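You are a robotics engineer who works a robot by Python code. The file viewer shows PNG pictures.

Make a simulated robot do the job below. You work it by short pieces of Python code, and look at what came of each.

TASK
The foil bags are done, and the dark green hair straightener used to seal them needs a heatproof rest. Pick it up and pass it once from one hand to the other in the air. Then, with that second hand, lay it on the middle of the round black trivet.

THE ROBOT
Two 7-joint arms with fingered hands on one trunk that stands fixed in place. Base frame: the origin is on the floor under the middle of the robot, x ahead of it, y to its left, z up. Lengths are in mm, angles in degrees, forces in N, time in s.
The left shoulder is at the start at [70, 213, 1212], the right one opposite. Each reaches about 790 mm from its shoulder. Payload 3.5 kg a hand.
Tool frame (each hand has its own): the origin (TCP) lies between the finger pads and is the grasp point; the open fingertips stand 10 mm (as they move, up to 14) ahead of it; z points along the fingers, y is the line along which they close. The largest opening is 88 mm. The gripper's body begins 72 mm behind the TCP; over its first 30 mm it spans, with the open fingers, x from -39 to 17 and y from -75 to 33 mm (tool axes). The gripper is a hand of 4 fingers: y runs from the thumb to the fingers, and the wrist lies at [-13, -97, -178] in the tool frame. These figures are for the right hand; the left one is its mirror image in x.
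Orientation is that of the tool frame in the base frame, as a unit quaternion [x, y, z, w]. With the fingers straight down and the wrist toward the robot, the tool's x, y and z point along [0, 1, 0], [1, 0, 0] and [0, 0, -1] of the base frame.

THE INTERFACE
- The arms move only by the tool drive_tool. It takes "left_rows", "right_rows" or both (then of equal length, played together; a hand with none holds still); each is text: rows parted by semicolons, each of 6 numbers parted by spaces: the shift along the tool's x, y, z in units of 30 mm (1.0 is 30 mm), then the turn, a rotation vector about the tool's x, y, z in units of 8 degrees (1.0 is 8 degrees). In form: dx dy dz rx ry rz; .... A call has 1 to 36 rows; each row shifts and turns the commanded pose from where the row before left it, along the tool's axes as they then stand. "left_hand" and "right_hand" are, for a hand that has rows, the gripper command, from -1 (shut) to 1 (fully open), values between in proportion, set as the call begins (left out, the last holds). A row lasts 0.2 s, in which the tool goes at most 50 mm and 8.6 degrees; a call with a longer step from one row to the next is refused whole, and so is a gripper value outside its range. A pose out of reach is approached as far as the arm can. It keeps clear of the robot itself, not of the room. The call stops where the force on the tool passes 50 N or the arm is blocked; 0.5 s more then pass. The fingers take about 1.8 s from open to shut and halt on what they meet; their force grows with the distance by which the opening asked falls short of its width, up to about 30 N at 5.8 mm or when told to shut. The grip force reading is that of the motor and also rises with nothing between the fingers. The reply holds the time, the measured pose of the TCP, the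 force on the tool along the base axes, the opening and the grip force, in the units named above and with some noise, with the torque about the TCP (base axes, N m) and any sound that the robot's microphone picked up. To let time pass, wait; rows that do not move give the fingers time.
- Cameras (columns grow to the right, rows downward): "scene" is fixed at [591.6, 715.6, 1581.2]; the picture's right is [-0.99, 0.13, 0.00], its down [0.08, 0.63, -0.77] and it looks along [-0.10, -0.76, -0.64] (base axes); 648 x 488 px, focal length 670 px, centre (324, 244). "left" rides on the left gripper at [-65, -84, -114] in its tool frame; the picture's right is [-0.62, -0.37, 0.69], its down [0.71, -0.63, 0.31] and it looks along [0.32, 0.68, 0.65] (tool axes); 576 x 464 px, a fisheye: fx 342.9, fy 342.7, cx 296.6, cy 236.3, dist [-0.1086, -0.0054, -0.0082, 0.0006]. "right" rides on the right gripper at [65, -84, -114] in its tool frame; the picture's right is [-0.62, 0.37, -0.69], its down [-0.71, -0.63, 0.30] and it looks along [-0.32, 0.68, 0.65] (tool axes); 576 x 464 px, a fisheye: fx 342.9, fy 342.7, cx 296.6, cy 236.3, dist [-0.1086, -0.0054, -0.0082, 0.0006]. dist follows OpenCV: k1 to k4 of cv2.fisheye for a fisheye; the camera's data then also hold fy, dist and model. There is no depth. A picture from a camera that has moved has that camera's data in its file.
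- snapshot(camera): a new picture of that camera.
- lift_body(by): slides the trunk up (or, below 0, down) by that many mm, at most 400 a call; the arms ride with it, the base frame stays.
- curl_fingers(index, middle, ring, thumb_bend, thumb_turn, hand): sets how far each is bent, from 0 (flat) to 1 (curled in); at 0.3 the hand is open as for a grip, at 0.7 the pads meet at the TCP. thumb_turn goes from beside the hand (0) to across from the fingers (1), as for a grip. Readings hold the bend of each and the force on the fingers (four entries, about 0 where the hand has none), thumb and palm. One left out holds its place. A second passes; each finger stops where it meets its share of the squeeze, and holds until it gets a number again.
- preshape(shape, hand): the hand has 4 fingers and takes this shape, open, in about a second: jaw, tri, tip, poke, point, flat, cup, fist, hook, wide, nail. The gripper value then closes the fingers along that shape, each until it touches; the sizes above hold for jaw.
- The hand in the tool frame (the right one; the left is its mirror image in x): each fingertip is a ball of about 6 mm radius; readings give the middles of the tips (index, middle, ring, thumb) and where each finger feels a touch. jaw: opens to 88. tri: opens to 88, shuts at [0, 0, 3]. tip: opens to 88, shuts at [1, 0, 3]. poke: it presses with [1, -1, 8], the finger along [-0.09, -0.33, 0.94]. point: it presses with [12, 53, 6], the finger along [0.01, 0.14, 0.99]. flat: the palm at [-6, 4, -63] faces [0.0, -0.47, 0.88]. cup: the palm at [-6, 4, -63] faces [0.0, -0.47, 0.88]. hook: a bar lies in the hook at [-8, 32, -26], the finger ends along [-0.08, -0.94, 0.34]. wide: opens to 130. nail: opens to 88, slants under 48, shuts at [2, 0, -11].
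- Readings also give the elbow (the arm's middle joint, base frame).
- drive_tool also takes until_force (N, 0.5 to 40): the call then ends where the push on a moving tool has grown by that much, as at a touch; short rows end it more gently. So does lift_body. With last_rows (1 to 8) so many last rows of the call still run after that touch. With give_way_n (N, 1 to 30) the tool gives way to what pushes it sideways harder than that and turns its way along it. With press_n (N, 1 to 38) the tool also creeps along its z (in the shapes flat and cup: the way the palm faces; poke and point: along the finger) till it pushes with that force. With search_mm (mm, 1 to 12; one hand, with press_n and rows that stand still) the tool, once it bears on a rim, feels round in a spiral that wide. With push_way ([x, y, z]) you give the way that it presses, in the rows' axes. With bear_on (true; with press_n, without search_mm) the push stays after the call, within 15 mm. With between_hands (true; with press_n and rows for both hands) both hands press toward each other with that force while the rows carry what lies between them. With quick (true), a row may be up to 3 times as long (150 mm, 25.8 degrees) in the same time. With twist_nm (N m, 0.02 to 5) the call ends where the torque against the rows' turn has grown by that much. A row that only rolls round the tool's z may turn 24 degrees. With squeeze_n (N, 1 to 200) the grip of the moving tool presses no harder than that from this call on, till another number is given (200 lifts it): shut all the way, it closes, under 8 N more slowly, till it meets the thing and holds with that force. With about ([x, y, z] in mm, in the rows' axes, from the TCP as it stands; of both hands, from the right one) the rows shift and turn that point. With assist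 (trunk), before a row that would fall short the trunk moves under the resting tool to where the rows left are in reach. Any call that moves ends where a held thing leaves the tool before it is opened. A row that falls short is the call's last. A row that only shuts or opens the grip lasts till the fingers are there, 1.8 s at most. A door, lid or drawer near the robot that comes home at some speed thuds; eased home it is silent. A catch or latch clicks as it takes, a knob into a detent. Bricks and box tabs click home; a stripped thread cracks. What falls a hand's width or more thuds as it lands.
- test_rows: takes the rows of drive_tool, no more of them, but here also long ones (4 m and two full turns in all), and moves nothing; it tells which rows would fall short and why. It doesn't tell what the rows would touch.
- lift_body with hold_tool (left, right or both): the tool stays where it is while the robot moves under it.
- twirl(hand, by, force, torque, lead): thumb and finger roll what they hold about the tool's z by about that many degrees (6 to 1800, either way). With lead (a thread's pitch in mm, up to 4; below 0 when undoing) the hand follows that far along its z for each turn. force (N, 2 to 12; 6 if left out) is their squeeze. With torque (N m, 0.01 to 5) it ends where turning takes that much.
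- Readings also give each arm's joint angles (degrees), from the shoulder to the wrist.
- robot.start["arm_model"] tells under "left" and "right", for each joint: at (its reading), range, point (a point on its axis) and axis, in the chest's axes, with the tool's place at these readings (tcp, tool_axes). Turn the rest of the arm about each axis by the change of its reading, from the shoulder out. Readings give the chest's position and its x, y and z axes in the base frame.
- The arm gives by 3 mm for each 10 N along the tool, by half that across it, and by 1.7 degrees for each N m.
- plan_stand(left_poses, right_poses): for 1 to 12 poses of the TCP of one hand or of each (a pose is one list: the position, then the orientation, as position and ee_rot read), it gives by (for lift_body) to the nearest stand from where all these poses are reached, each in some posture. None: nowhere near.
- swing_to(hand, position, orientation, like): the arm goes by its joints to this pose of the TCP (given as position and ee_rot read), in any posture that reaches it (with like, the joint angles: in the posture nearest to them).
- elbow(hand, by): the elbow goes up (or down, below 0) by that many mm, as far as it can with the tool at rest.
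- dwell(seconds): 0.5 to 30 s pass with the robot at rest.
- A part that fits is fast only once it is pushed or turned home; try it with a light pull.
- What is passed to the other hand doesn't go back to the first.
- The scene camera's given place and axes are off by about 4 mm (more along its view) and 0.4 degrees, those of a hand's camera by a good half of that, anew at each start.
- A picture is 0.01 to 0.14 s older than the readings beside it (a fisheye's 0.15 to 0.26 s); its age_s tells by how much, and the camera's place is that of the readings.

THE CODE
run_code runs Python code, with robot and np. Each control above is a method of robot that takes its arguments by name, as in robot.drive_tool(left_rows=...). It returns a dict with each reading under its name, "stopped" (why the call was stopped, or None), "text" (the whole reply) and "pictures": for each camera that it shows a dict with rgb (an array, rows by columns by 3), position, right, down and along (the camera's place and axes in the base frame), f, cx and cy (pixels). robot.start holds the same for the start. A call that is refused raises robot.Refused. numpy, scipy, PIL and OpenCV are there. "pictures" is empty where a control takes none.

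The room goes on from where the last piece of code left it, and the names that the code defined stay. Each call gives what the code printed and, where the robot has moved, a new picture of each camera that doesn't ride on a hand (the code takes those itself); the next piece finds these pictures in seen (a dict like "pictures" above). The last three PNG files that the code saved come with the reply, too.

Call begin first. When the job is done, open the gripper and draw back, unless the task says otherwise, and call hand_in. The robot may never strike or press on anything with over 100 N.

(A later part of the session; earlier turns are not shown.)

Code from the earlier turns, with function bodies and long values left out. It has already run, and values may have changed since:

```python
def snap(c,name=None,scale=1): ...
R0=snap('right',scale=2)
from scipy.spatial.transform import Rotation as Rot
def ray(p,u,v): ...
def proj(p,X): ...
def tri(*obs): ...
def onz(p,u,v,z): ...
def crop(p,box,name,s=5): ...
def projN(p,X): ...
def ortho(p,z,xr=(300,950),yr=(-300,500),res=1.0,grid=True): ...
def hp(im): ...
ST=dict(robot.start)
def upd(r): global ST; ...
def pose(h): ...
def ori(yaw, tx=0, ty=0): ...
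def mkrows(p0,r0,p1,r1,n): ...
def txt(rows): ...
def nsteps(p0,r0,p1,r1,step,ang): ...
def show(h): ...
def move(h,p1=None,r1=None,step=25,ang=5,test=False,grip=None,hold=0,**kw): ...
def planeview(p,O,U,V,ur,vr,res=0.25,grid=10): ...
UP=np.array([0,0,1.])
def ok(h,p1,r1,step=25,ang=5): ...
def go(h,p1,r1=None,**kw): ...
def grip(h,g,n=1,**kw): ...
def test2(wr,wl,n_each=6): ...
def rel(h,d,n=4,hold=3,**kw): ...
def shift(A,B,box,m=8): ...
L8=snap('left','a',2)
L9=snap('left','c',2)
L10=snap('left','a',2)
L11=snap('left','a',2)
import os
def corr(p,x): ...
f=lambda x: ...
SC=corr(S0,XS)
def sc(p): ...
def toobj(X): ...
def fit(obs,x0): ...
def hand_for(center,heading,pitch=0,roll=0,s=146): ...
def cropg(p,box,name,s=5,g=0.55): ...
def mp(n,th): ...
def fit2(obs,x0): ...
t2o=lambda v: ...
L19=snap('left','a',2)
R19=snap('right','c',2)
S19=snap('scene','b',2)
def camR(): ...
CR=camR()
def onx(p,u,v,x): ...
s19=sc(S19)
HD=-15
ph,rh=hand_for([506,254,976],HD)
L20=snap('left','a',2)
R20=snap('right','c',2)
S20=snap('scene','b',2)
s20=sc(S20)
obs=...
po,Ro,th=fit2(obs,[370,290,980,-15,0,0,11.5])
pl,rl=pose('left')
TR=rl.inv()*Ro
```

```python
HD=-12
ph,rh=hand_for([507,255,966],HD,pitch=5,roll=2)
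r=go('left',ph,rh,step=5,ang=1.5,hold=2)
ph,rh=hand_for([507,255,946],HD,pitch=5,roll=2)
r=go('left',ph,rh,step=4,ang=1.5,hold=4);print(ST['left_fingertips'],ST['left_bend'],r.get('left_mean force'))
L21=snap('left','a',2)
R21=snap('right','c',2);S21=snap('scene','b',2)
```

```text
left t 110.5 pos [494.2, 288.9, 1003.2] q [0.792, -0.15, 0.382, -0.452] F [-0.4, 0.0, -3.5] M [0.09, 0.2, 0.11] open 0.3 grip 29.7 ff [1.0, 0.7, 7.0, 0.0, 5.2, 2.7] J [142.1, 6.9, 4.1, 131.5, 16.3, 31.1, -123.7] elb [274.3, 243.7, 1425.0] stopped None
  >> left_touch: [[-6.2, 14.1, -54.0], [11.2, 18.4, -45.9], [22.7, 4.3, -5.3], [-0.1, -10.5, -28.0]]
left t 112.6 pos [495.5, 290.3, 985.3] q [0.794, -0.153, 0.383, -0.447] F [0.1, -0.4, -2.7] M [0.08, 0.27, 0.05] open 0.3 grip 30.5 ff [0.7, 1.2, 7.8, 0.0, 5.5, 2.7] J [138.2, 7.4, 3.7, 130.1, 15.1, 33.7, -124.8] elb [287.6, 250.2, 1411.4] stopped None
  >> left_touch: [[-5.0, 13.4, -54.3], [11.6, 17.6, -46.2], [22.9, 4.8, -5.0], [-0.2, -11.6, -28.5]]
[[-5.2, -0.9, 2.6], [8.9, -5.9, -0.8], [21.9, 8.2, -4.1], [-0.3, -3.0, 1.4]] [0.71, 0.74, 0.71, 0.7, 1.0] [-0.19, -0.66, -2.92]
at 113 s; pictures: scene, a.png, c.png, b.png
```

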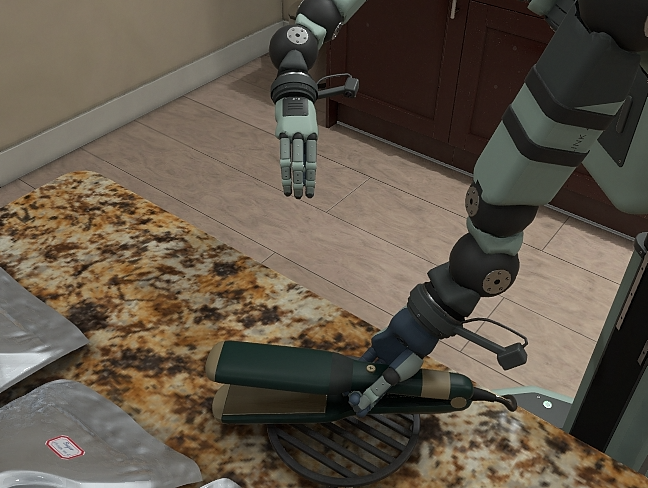

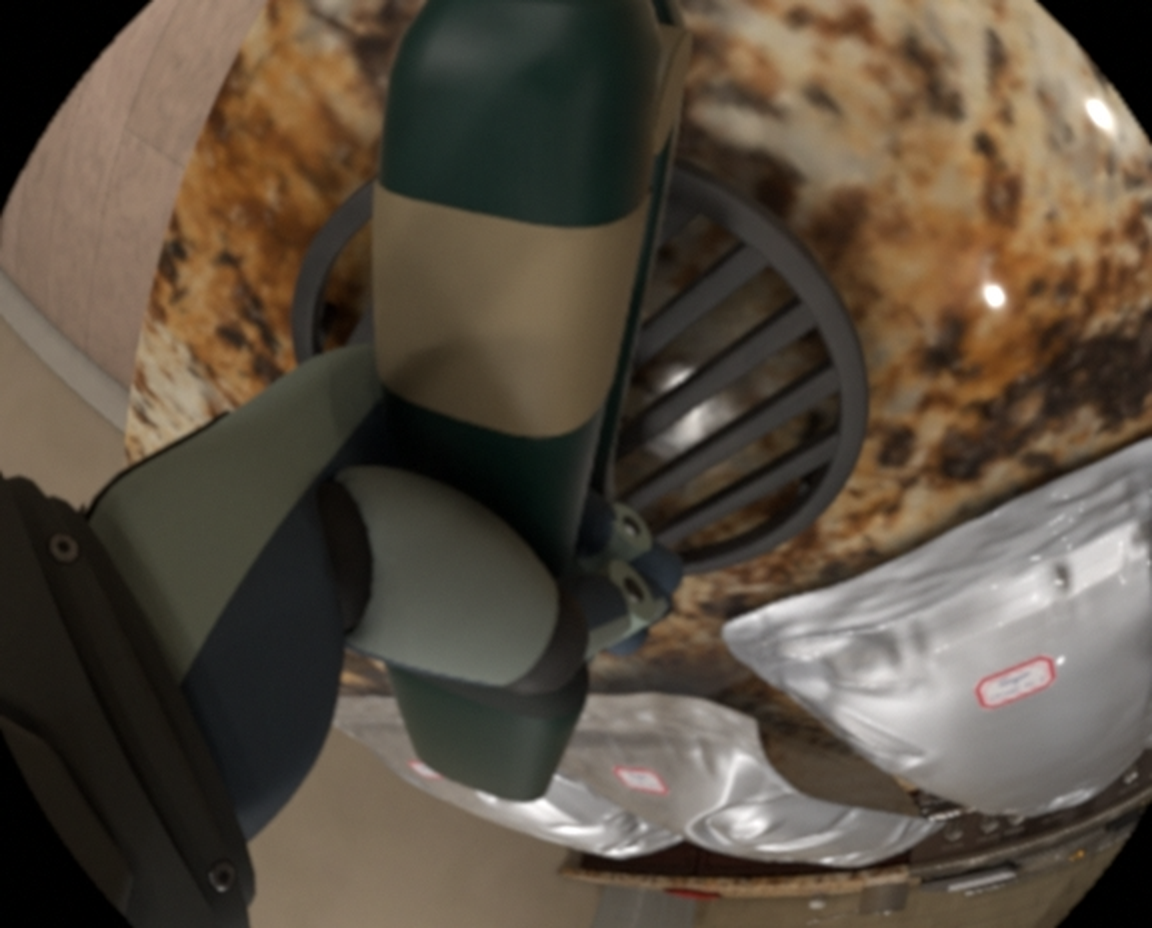

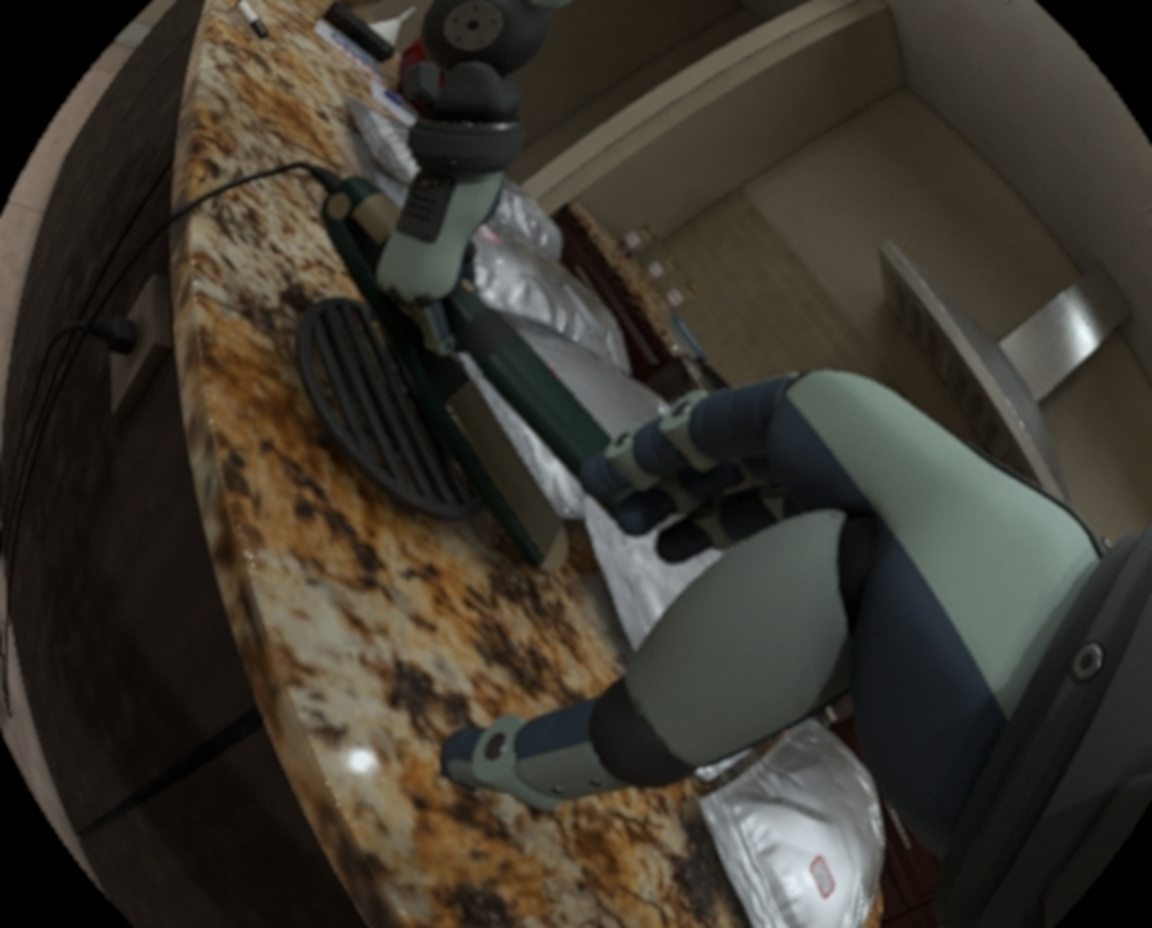

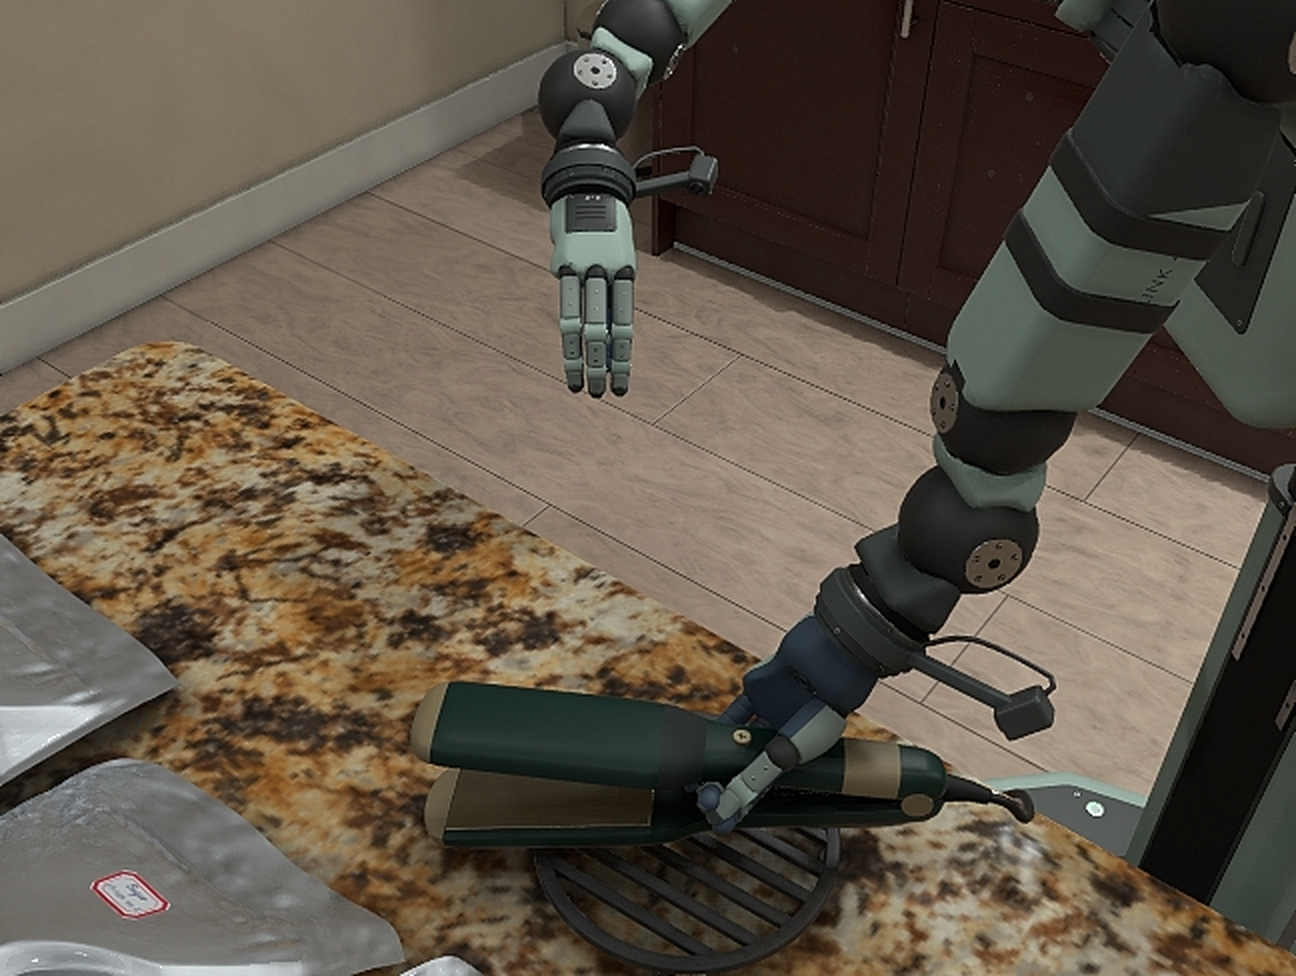

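```python
s21=sc(S21)
obs=[(R21,'hR',(339/2,206/2)),(R21,'rR',(446/2,403/2)),(R21,'rL',(470/2,381/2)),(R21,'fR',(543/2,559/2)),
     (s21,'b1',(742/2,736/2)),(s21,'hL',(917/2,805/2)),(s21,'rL',(652/2,826/2)),(s21,'fL',(445/2,826/2)),
     (s21,'utip',(413/2,722/2)),(L21,'hL',(673/2,90/2))]
po,Ro,th=fit2(obs,[370,290,950,-12,5,0,11.5])
pl,rl=pose('left');Tp=rl.inv().apply(po-pl);TR=rl.inv()*Ro
print('TCP in obj',t2o([0,0,0]),'centre',po+Ro.apply([146,0,0]),'front rim',po+Ro.apply([235,0,0]))
# trivet centre in the same (corrected) scene camera
rim=[(536,845),(838,838),(690,712),(700,971),(575,757),(803,759),(575,930),(803,922)]
P=np.array([onz(SC,u/2,v/2,925)[:2] for u,v in rim]);A=np.c_[2*P,np.ones(len(P))];c=np.linalg.lstsq(A,(P**2).sum(1),rcond=None)[0];print(c[:2],np.sqrt(c[2]+c[:2]@c[:2]))
```

```text
pose [365.89 284.09 967.04 -12.11   8.17   0.6   11.41] 
res mm [-0.85 -5.19 -1.83 -3.01 -2.13 -1.14  0.52 -0.43 -3.02  1.17 -1.07  0.93 -2.52 -0.63 -0.89  1.27  1.84 -0.72 -2.95  3.52 -0.12]
TCP in obj [121.55  33.64  35.54] centre [507.19 253.77 946.3 ] front rim [593.33 235.28 933.65]
[504.28 255.  ] 88.82019431077941
at 113 s; pictures: none, as the robot has not moved
```

```python
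for d in (7,5,4,3):
    r=rel('left',[0,0,-d],n=3,hold=4)
    if r['stopped'] or r['left_mean force'][2]>0.3: break
L22=snap('left','a',2)
R22=snap('right','c',2);S22=snap('scene','b',2)
```

```text
left t 114.2 pos [494.5, 289.5, 978.5] q [0.794, -0.152, 0.384, -0.447] F [0.0, 0.3, -2.2] M [0.05, 0.18, 0.11] open 0.3 grip 30.2 ff [0.6, 2.4, 6.3, 0.0, 8.2, 4.1] J [136.8, 7.4, 3.6, 129.8, 15.0, 34.8, -124.6] elb [292.5, 244.6, 1406.9] stopped None
   meanF [-0.1, -0.17, -1.82] touch [[-6.6, 14.0, -55.0], [11.3, 18.3, -46.1], [23.2, 5.0, -4.7], [-0.2, -11.0, -28.0]]
left t 115.7 pos [495.2, 291.1, 973.3] q [0.793, -0.152, 0.386, -0.446] F [-0.9, 1.1, 0.0] M [-0.05, 0.16, 0.09] open 0.3 grip 30.0 ff [0.6, 1.1, 4.7, 0.1, 8.8, 4.7] J [135.5, 7.4, 3.6, 129.4, 14.9, 35.8, -124.5] elb [294.0, 248.4, 1404.1] stopped None
   meanF [-0.9, 0.41, 0.27] touch [[-6.4, 13.8, -56.0], [10.8, 17.9, -46.6], [22.8, 3.3, -5.8], [-0.5, -11.3, -28.0]]
left t 117.5 pos [495.1, 290.8, 968.4] q [0.794, -0.151, 0.385, -0.446] F [-1.6, 1.0, 0.4] M [-0.03, 0.12, 0.05] open 0.3 grip 29.8 ff [0.6, 0.7, 3.8, 0.0, 9.3, 5.0] J [134.7, 7.5, 3.5, 129.0, 14.6, 36.3, -124.7] elb [298.1, 250.6, 1396.3] stopped None
   meanF [-0.9, 1.04, 1.01] touch [[-6.0, 14.2, -55.1], [10.2, 16.7, -48.1], [24.4, 2.1, -5.8], [0.0, -9.9, -27.7]]
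at 118 s; pictures: scene, a.png, c.png, b.png
```

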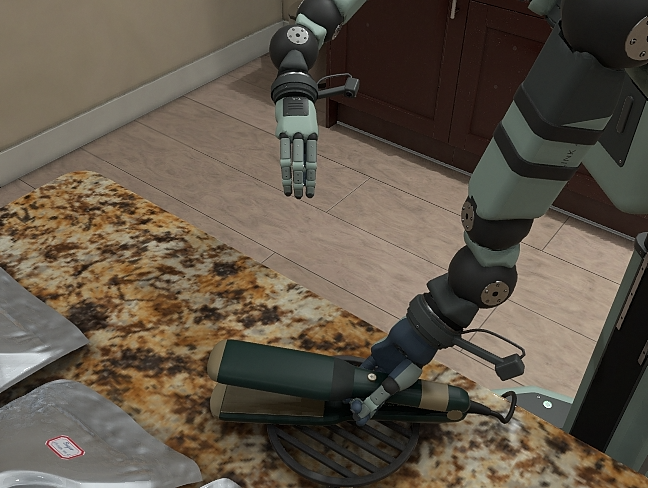

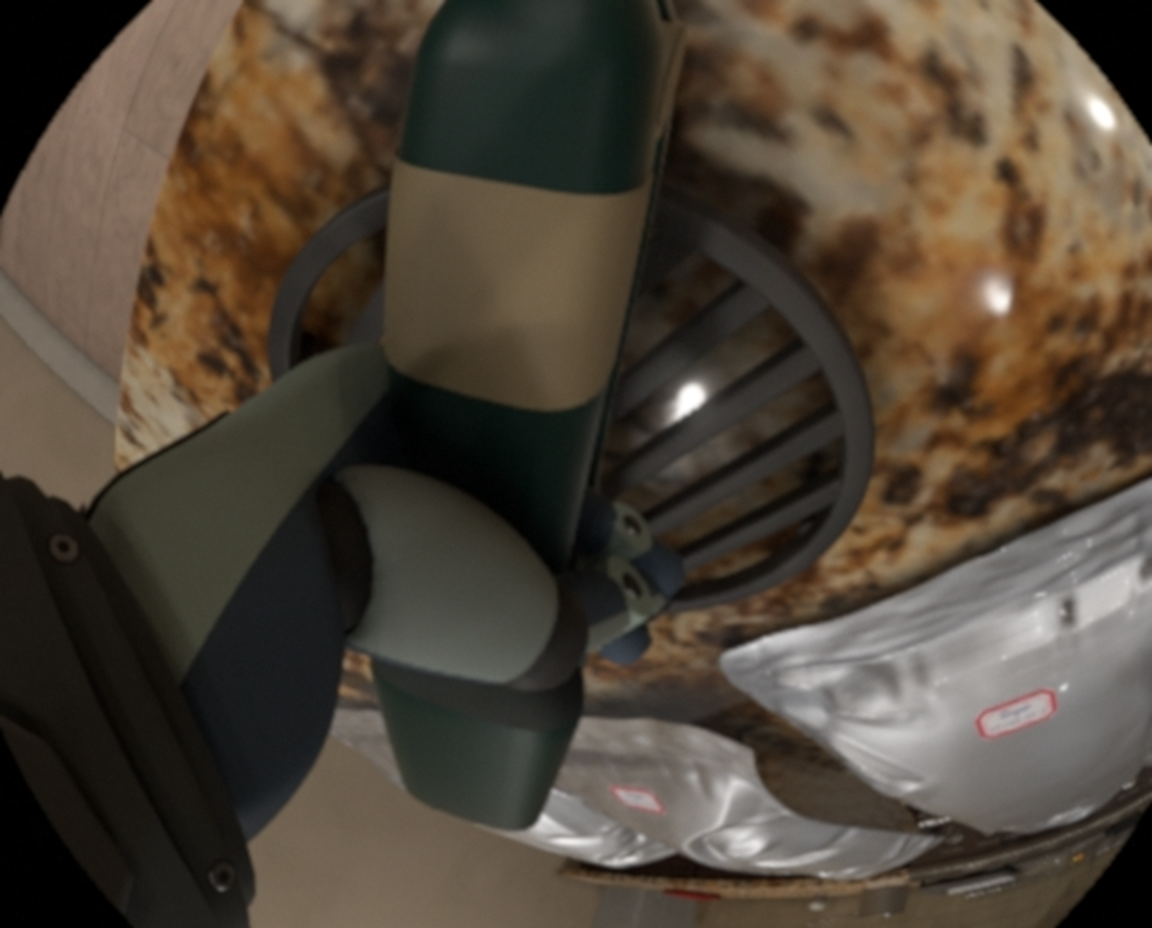

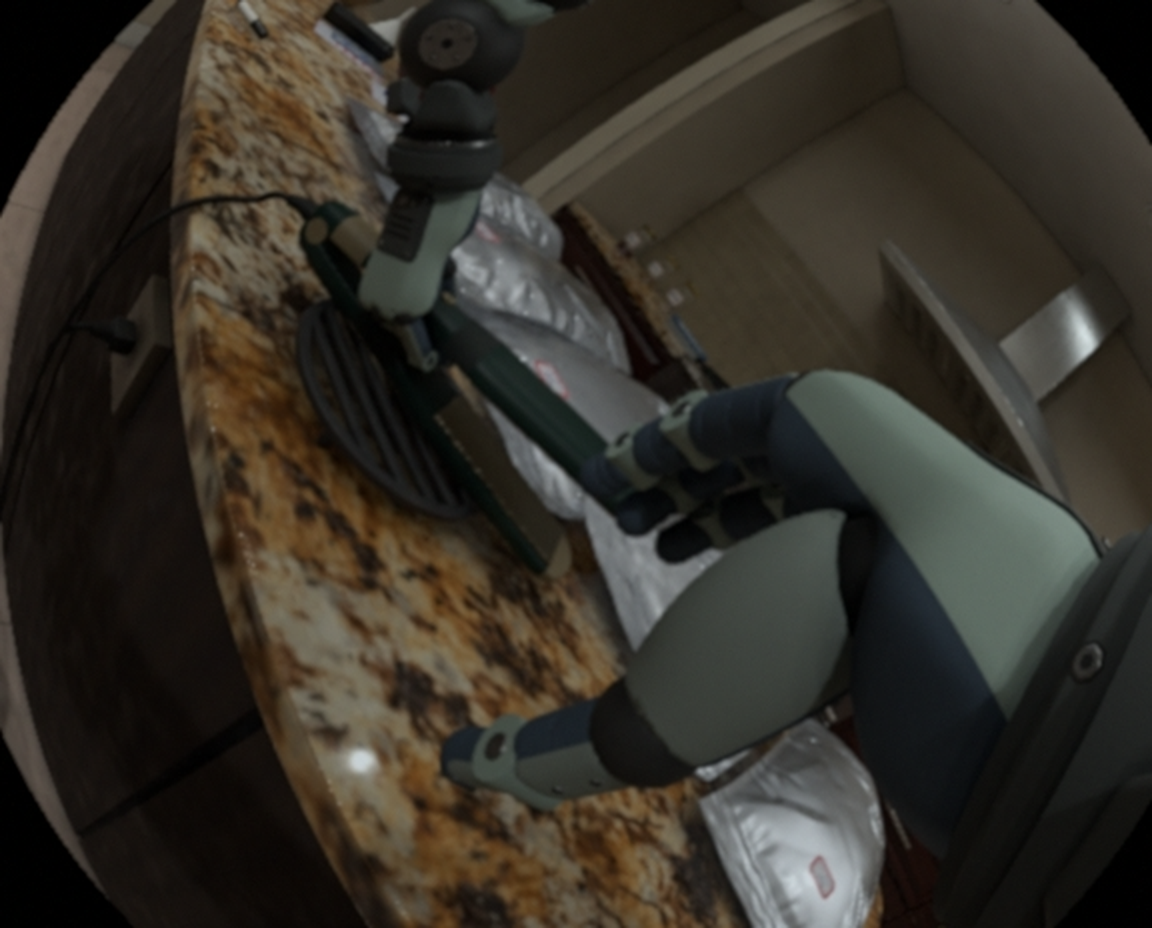

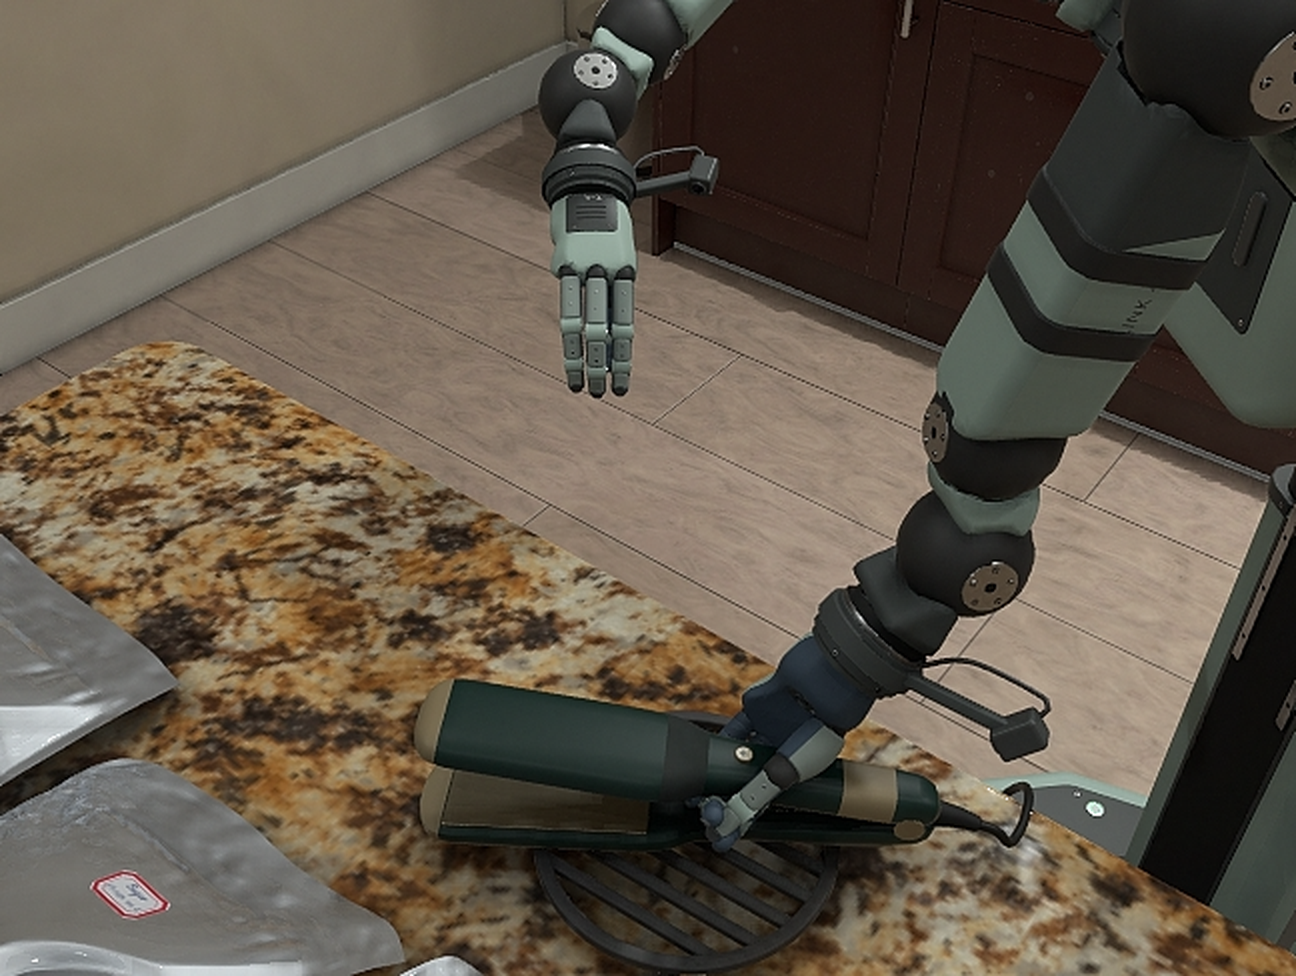

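```python
s22=sc(S22)
obs=[(R22,'hR',(316/2,232/2)),(R22,'rR',(436/2,415/2)),(R22,'fR',(545/2,568/2)),
     (s22,'b1',(743/2,753/2)),(s22,'hL',(908/2,830/2)),(s22,'rL',(646/2,833/2)),(s22,'fL',(439/2,825/2)),
     (s22,'utip',(415/2,720/2)),(L22,'hL',(672/2,70/2))]
po,Ro,th=fit2(obs,[370,290,930,-12,2,0,11.5])
def rep():
    global Tp,TR
    pl,rl=pose('left');Tp=rl.inv().apply(po-pl);TR=rl.inv()*Ro
    print('  TCP in obj',t2o([0,0,0]),'bend',ST['left_bend'],'ff',ST['left_finger forces'])
    print('  tips',[np.round(t2o(v),0).tolist() for v in ST['left_fingertips']])
rep();print('centre',po+Ro.apply([146,0,0]),'rear rim',po+Ro.apply([57,0,0]),'front rim',po+Ro.apply([235,0,0]))
r=upd(robot.curl_fingers(thumb_bend=0.5,hand='left'));show('left');rep();print(r.get('left_touch'))
r=upd(robot.curl_fingers(thumb_bend=0.25,hand='left'));show('left');rep();print(r.get('left_touch'))
L23=snap('left','a',2)
R23=snap('right');S23=snap('scene');os.remove('right.png');os.remove('scene.png')
cropg(R23,(130,90,330,300),'c',5);cropg(S23,(200,300,530,488),'b',4)
```

```text
pose [368.06 281.42 942.64 -12.54   3.57  -1.72  11.66] 
res mm [-0.99 -5.33 -2.24 -1.12  0.2  -1.05 -2.99  1.01 -0.67  0.25 -1.77  0.41 -0.16  0.27  2.53 -0.39 -2.51  3.9   0.23]
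  TCP in obj [120.13  35.73  34.4 ] bend [0.71, 0.75, 0.72, 0.72, 1.0] ff [0.6, 0.7, 3.8, 0.0, 9.3, 5.0]
  tips [[118.0, 41.0, 30.0], [122.0, 36.0, 46.0], [135.0, 20.0, 42.0], [121.0, 37.0, 35.0]]
centre [510.3  249.77 933.54] rear rim [423.59 269.07 939.09] front rim [597.01 230.48 927.99]
left t 118.8 pos [495.4, 290.4, 968.1] q [0.793, -0.15, 0.386, -0.447] F [0.4, -2.1, -1.5] M [0.04, 0.09, 0.09] open 0.4 grip 2.9 ff [0.6, 0.1, 2.0, 0.1, 0.2, 1.8] J [134.6, 7.3, 3.6, 129.1, 14.8, 36.6, -124.5] elb [299.5, 246.0, 1398.7] stopped None
  TCP in obj [120.52  35.41  34.12] bend [0.79, 0.77, 0.73, 0.55, 0.99] ff [0.6, 0.1, 2.0, 0.1, 0.2, 1.8]
  tips [[109.0, 41.0, 48.0], [120.0, 37.0, 50.0], [134.0, 20.0, 44.0], [113.0, 52.0, 57.0]]
[[-2.9, -5.7, -24.0], None, [23.9, -0.2, -8.5], None]
left t 119.9 pos [495.5, 290.5, 968.1] q [0.793, -0.15, 0.386, -0.447] F [-0.3, -1.3, -1.6] M [0.03, 0.05, 0.05] open 28.2 grip 2.3 ff [0.6, 0.0, 2.0, 0.0, 0.0, 1.7] J [134.6, 7.3, 3.6, 129.1, 14.8, 36.6, -124.4] elb [299.5, 246.0, 1398.7] stopped None
  TCP in obj [120.6   35.53  34.13] bend [0.79, 0.77, 0.73, 0.2, 1.0] ff [0.6, 0.0, 2.0, 0.0, 0.0, 1.7]
  tips [[109.0, 41.0, 48.0], [120.0, 37.0, 50.0], [134.0, 20.0, 44.0], [106.0, 61.0, 86.0]]
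[[-2.2, -5.7, -24.8], None, [23.7, -0.9, -7.3], None]
at 120 s; pictures: scene, a.png, c.png, b.png
```

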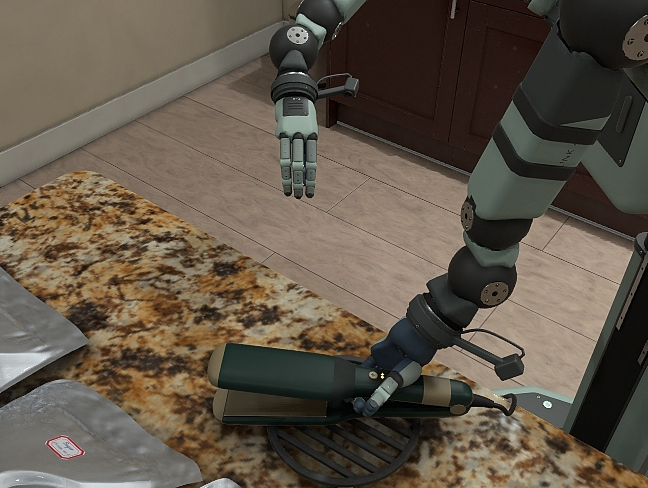

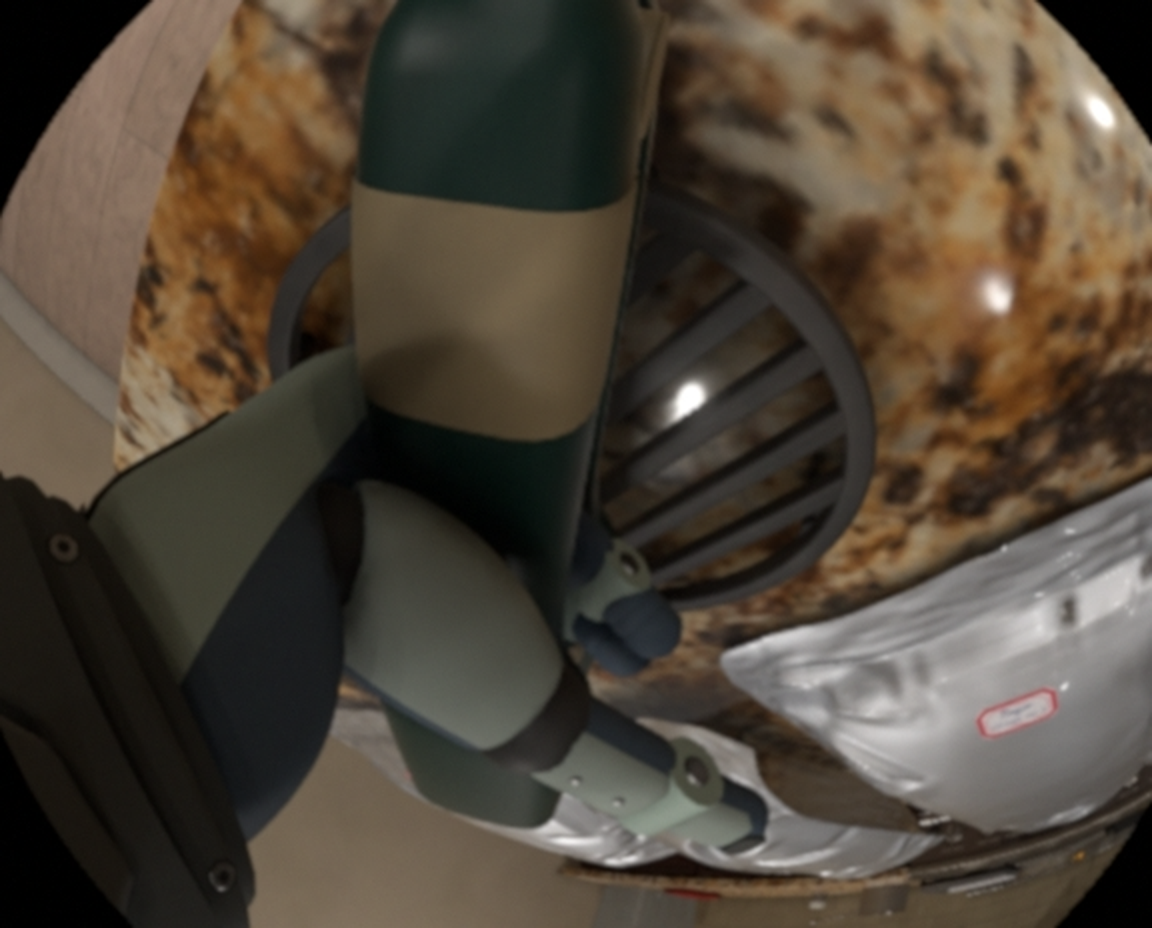

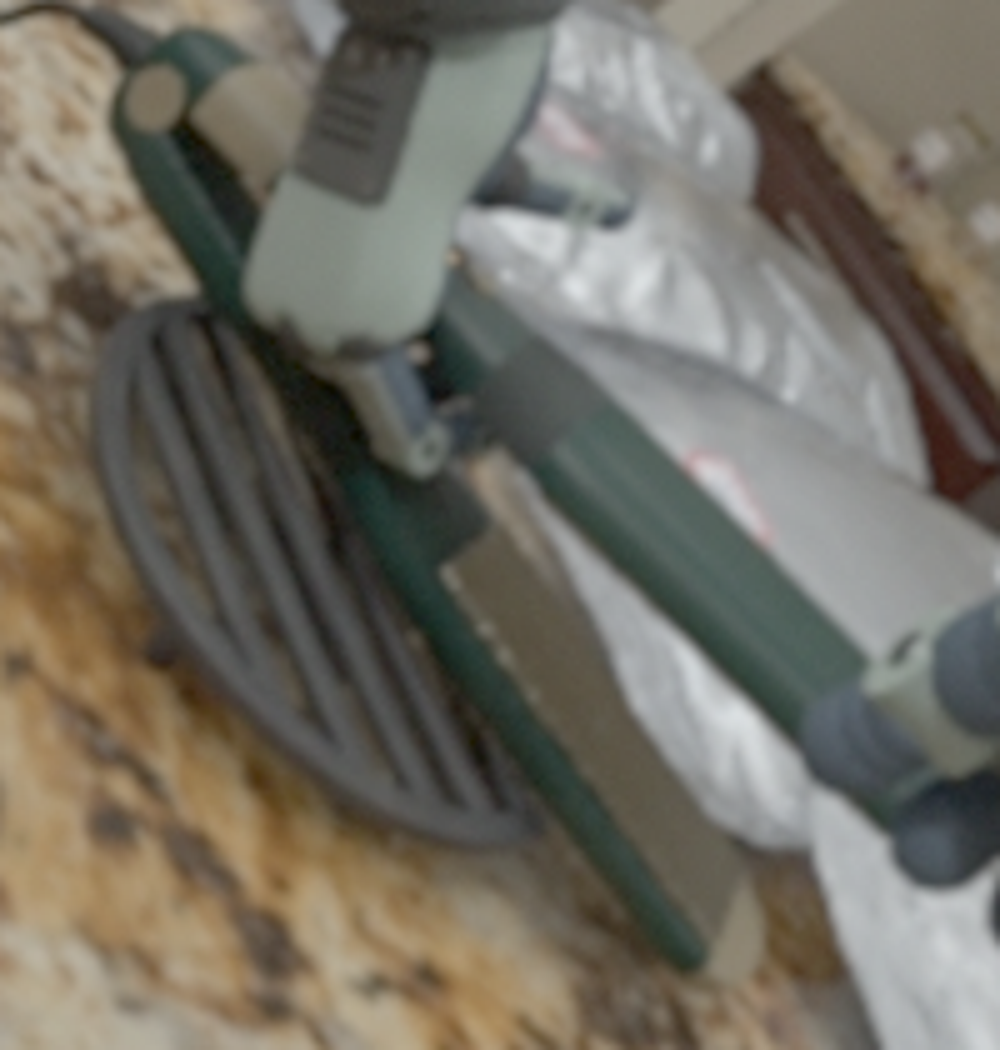

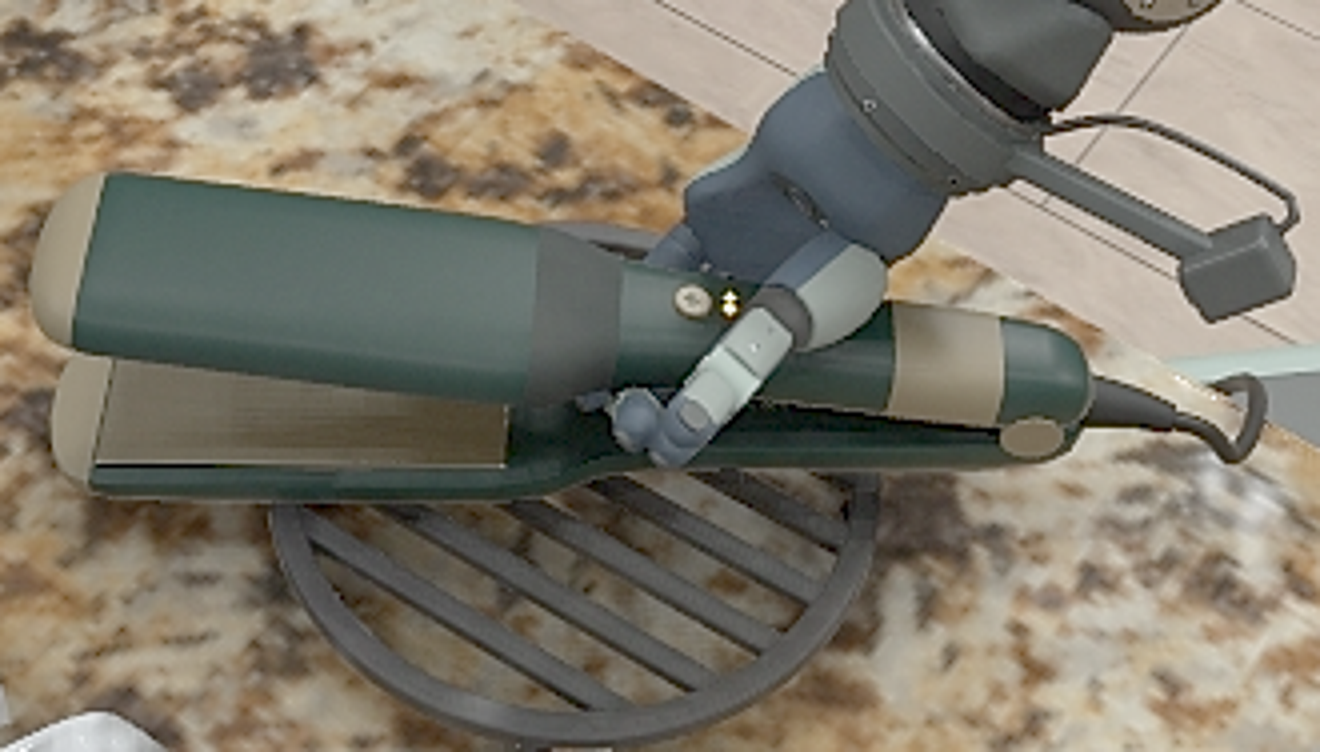

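```python
# knuckles of the right hand (mirror of the left) from earlier left-camera views
prH=np.array([516,38.5,1034.]);rrH=Rot.from_quat([-0.049,0.997,-0.002,0.054])
for n,ob in (('ring',[(L10,848,478),(L11,690,450),(L8,641,220),(L9,855,236)]),('mid',[(L10,938,420),(L11,822,367),(L8,686,189),(L9,903,203)]),('idx',[(L10,995,345),(L11,910,268),(L8,720,156),(L9,933,170)])):
    X,e=tri(*[(p,u/2,v/2) for p,u,v in ob]);print(n,rrH.inv().apply(X-prH),e)
po=np.array([368,281.4,927.]);Ro=Rot.from_euler('z',-12.5,degrees=True)
rep();print(TR.inv().as_matrix().T)
r=upd(robot.curl_fingers(index=0.72,middle=0.71,ring=0.70,hand='left'));show('left');rep();print(r.get('left_touch'))
def touches(r): print('  touch',[None if v is None else np.round(t2o(v),0).tolist() for v in (r.get('left_touch') or [])])
for d in (4,3):
    r=rel('left',[0,0,-d],n=3,hold=4);rep();touches(r)
R24=snap('right');S24=snap('scene');os.remove('right.png');os.remove('scene.png')
cropg(R24,(130,90,330,300),'c',5);cropg(S24,(200,300,530,488),'b',4)
```

```text
ring [-24.32  27.96 -73.84] [0.1, 0.4, 0.2, 0.5]
mid [ -4.81  30.51 -71.93] [0.3, 0.6, 0.2, 0.9]
idx [ 13.9   28.49 -71.91] [0.7, 0.7, 0.5, 1.6]
  TCP in obj [122.51  36.48  41.1 ] bend [0.79, 0.77, 0.73, 0.2, 1.0] ff [0.6, 0.0, 2.0, 0.0, 0.0, 1.7]
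  tips [[112.0, 42.0, 55.0], [123.0, 38.0, 57.0], [137.0, 22.0, 51.0], [111.0, 64.0, 93.0]]
[[ 0.77 -0.43  0.48]
 [ 0.22 -0.52 -0.82]
 [ 0.6   0.74 -0.3 ]]
left t 121.2 pos [495.0, 289.3, 969.8] q [0.792, -0.149, 0.388, -0.446] F [0.1, 0.7, 3.6] M [-0.15, -0.16, 0.11] open 43.8 grip 8.6 ff [3.1, 10.3, 2.1, 0.0, 0.0, 1.6] J [134.7, 7.5, 3.5, 129.1, 14.6, 36.8, -124.6] elb [297.7, 250.3, 1398.7] stopped None
  TCP in obj [122.28  35.2   42.8 ] bend [0.7, 0.66, 0.68, 0.23, 1.0] ff [3.1, 10.3, 2.1, 0.0, 0.0, 1.6]
  tips [[121.0, 38.0, 38.0], [134.0, 30.0, 39.0], [142.0, 21.0, 46.0], [112.0, 60.0, 91.0]]
[[-7.3, 15.2, -53.9], [6.6, 38.7, -23.8], [24.3, 4.7, -2.2], None]
left t 122.4 pos [496.2, 289.1, 968.3] q [0.794, -0.148, 0.388, -0.444] F [0.0, -1.7, 2.4] M [-0.17, -0.13, 0.02] open 39.1 grip 6.9 ff [5.9, 9.0, 0.0, 0.0, 0.0, 0.1] J [134.5, 7.8, 3.4, 129.0, 14.1, 36.8, -125.0] elb [296.6, 249.6, 1397.1] stopped stopped in row 3 (left hand): the held thing left the tool; the commanded pose is now the measured one
   meanF None touch [[-6.5, 14.1, -52.0], [2.8, 36.1, -24.2], None, None]
  TCP in obj [123.49  35.27  41.3 ] bend [0.72, 0.66, 0.67, 0.22, 1.0] ff [5.9, 9.0, 0.0, 0.0, 0.0, 0.1]
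  tips [[121.0, 40.0, 40.0], [133.0, 32.0, 37.0], [144.0, 20.0, 44.0], [114.0, 61.0, 89.0]]
  touch [[90.0, -8.0, 42.0], [119.0, -3.0, 20.0], None, None]
left t 124.5 pos [496.1, 289.7, 966.0] q [0.794, -0.148, 0.387, -0.444] F [0.4, -1.2, 2.4] M [-0.09, 0.0, 0.04] open 44.8 grip 2.2 ff [0.7, 3.7, 0.0, 0.0, 0.1, 0.0] J [134.0, 7.8, 3.4, 128.7, 14.1, 37.0, -125.0] elb [301.4, 249.6, 1394.2] stopped None
   meanF [0.9, -1.26, 3.34] touch [[-7.6, 13.5, -52.7], [0.0, 33.5, -24.2], None, None]
  TCP in obj [123.27  35.83  39.  ] bend [0.69, 0.66, 0.7, 0.21, 1.0] ff [0.7, 3.7, 0.0, 0.0, 0.1, 0.0]
  tips [[121.0, 40.0, 32.0], [132.0, 36.0, 34.0], [141.0, 22.0, 44.0], [115.0, 62.0, 87.0]]
  touch [[89.0, -7.0, 40.0], [116.0, 0.0, 19.0], None, None]
at 124 s; pictures: scene, c.png, b.png
```

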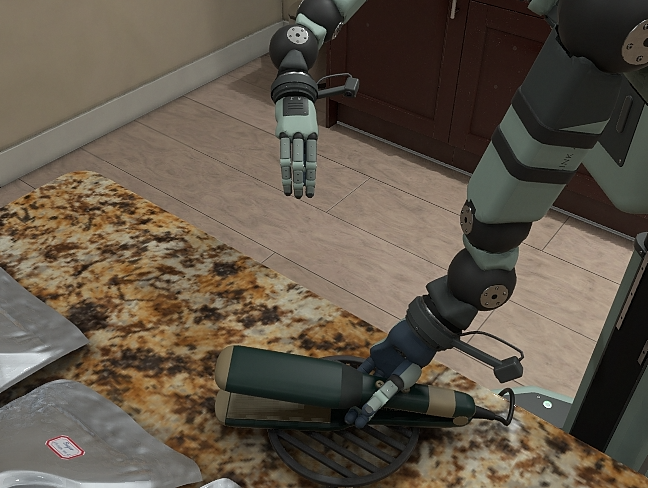

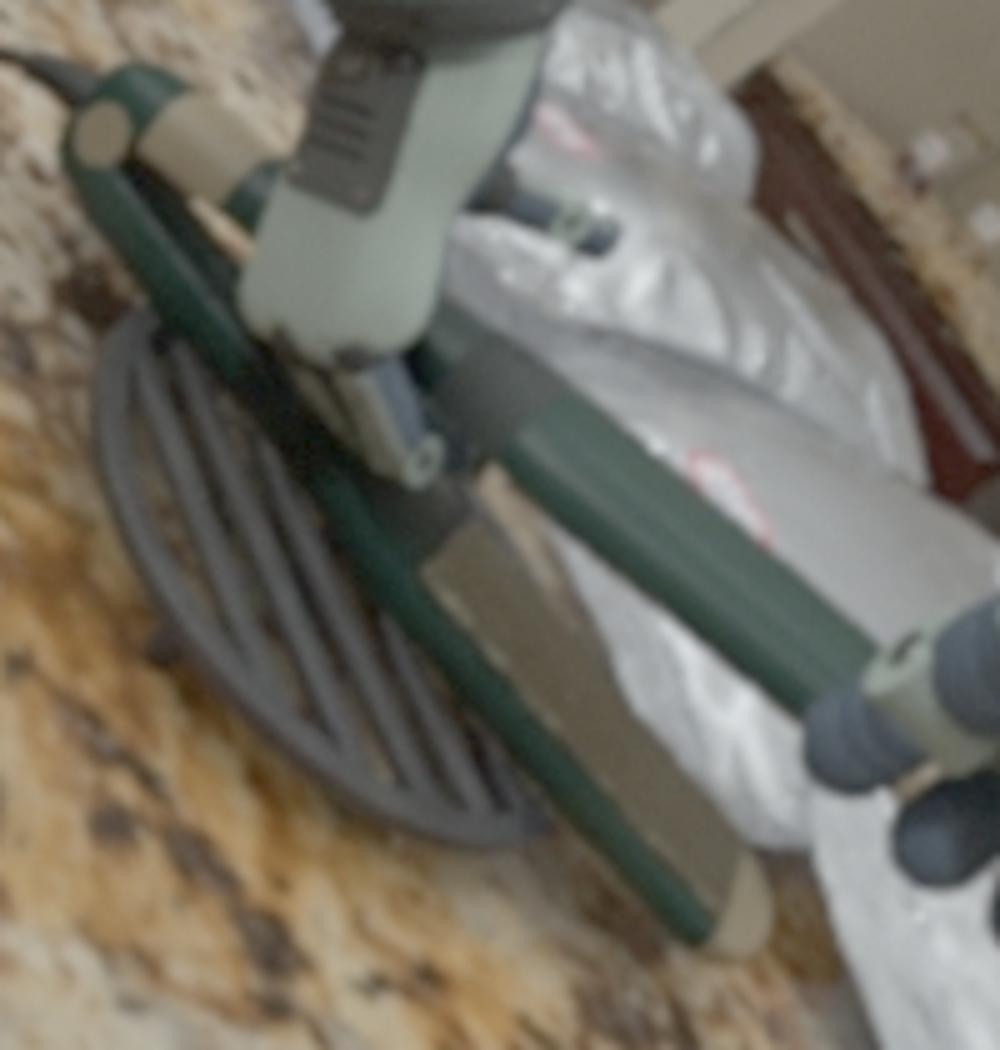

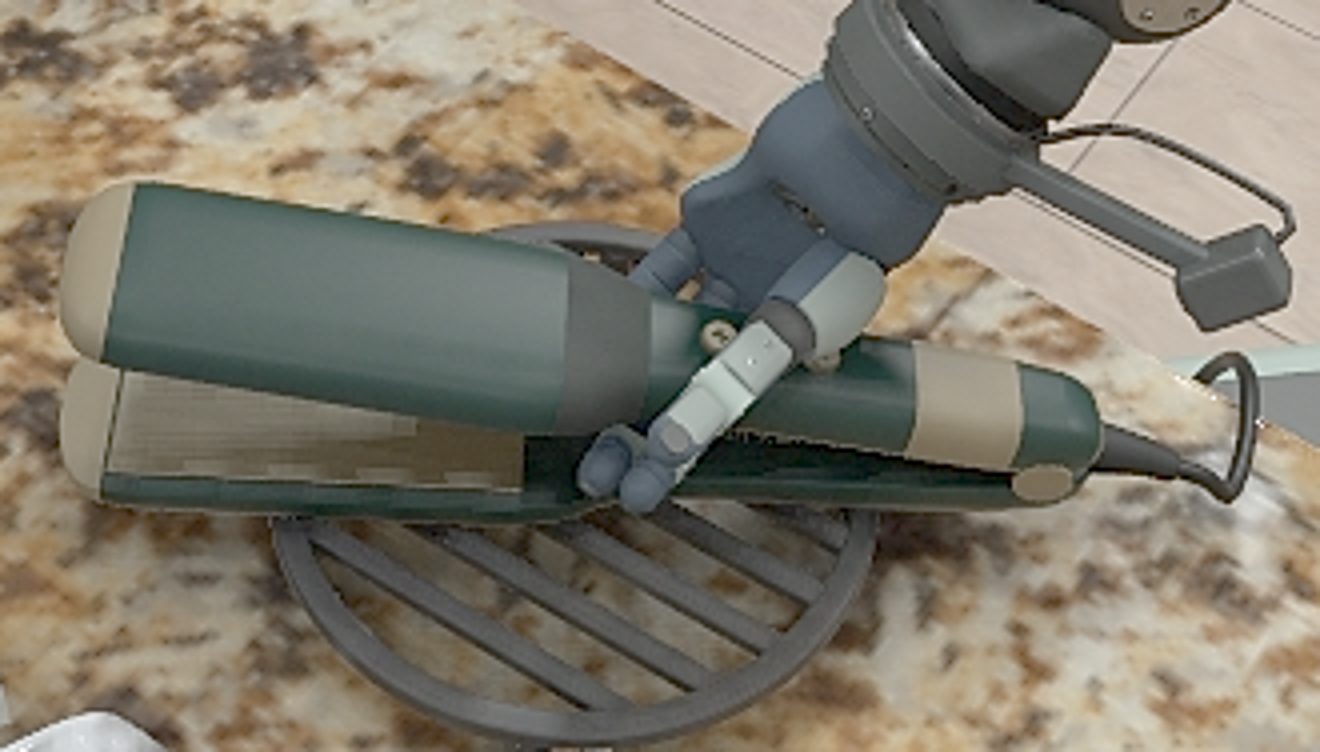

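```python
s24=sc(S24)
c4=lambda u,v:(200+u/4,300+v/4);c5=lambda u,v:(130+u/5,90+v/5)
obs=[(R24,'hR',c5(102,134)),(R24,'rR',c5(421,571)),(R24,'fR',c5(716,925)),
     (s24,'b1',c4(719,336)),(s24,'hL',c4(1042,483)),(s24,'rL',c4(522,489)),(s24,'fL',c4(106,473)),(s24,'utip',c4(60,272))]
po,Ro,th=fit2(obs,[370,290,930,-12,2,0,11.5]);print('centre',po+Ro.apply([146,0,0]))
rep()
OX=np.array([np.cos(np.radians(-13)),np.sin(np.radians(-13)),0]);OY=np.array([-OX[1],OX[0],0])
def stepo(dx,dy,dz,n=3,hold=3):
    r=upd(robot.drive_tool(left_rows=txt(mkrows(np.zeros(3),pose('left')[1],dx*OX+dy*OY+dz*UP,pose('left')[1],n)+[[0]*6]*hold)))
    print('pos',ST['left_position'],'F',r.get('left_mean force'),r['stopped']);rep();touches(r);return r
r=stepo(0,-2,2.5)
r=stepo(0,-4,0.5)
```

```text
pose [360.32 279.1  931.69 -10.3    0.77  -5.6   11.65] 
res mm [-1.55 -4.41 -1.44 -2.04  0.1  -0.21 -2.46  0.61 -0.79 -0.5  -1.96  0.2  -1.57  0.38  2.05 -0.25  0.21]
centre [503.95 252.98 929.72]
  TCP in obj [131.22  31.03  39.3 ] bend [0.69, 0.66, 0.7, 0.21, 1.0] ff [0.7, 3.7, 0.0, 0.0, 0.1, 0.0]
  tips [[129.0, 36.0, 32.0], [140.0, 31.0, 35.0], [149.0, 16.0, 43.0], [123.0, 53.0, 90.0]]
pos [494.9, 288.8, 967.2] F [0.4, 0.48, 1.46] None
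  TCP in obj [130.18  29.82  40.37] bend [0.7, 0.65, 0.7, 0.21, 1.0] ff [0.0, 1.6, 0.0, 0.0, 0.0, 0.0]
  tips [[128.0, 34.0, 33.0], [139.0, 30.0, 36.0], [147.0, 15.0, 44.0], [122.0, 51.0, 90.0]]
  touch [None, [122.0, -2.0, 19.0], None, None]
pos [493.9, 284.3, 967.5] F [0.17, -0.08, 0.69] None
  TCP in obj [130.    25.21  40.22] bend [0.7, 0.63, 0.7, 0.2, 1.0] ff [0.1, 0.7, 0.0, 0.0, 0.1, 0.0]
  tips [[128.0, 29.0, 33.0], [139.0, 26.0, 35.0], [147.0, 10.0, 44.0], [122.0, 47.0, 91.0]]
  touch [None, [122.0, -7.0, 20.0], None, None]
at 127 s; pictures: scene
```

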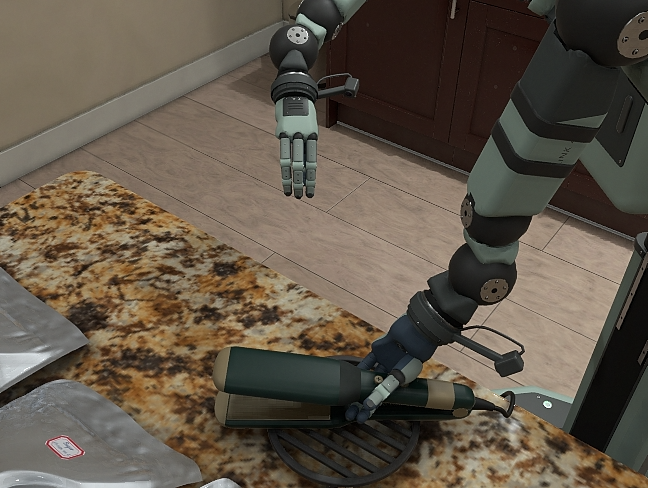

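```python
r=stepo(-2,0,2)
if ST['left_finger forces'][1]>0.3 and max(ST['left_finger forces'][0],ST['left_finger forces'][2])<0.3: r=stepo(-1,0,1.5)
for i in range(3):
    if max(ST['left_finger forces'])>0.35: break
    r=stepo(-1.5,-5,0)
R25=snap('right');S25=snap('scene');os.remove('right.png');os.remove('scene.png')
cropg(R25,(130,90,330,300),'c',5);cropg(S25,(200,300,530,488),'b',4);L25=snap('left','a',2)
```

```text
pos [491.1, 284.1, 967.7] F [0.27, 0.25, -0.29] None
  TCP in obj [127.28  24.5   40.32] bend [0.7, 0.61, 0.7, 0.19, 1.0] ff [0.1, 0.1, 0.5, 0.0, 0.1, 0.0]
  tips [[125.0, 28.0, 33.0], [137.0, 26.0, 33.0], [145.0, 9.0, 44.0], [119.0, 46.0, 91.0]]
  touch [None, None, [144.0, 9.0, 49.0], None]
at 129 s; pictures: scene, c.png, b.png, a.png
```

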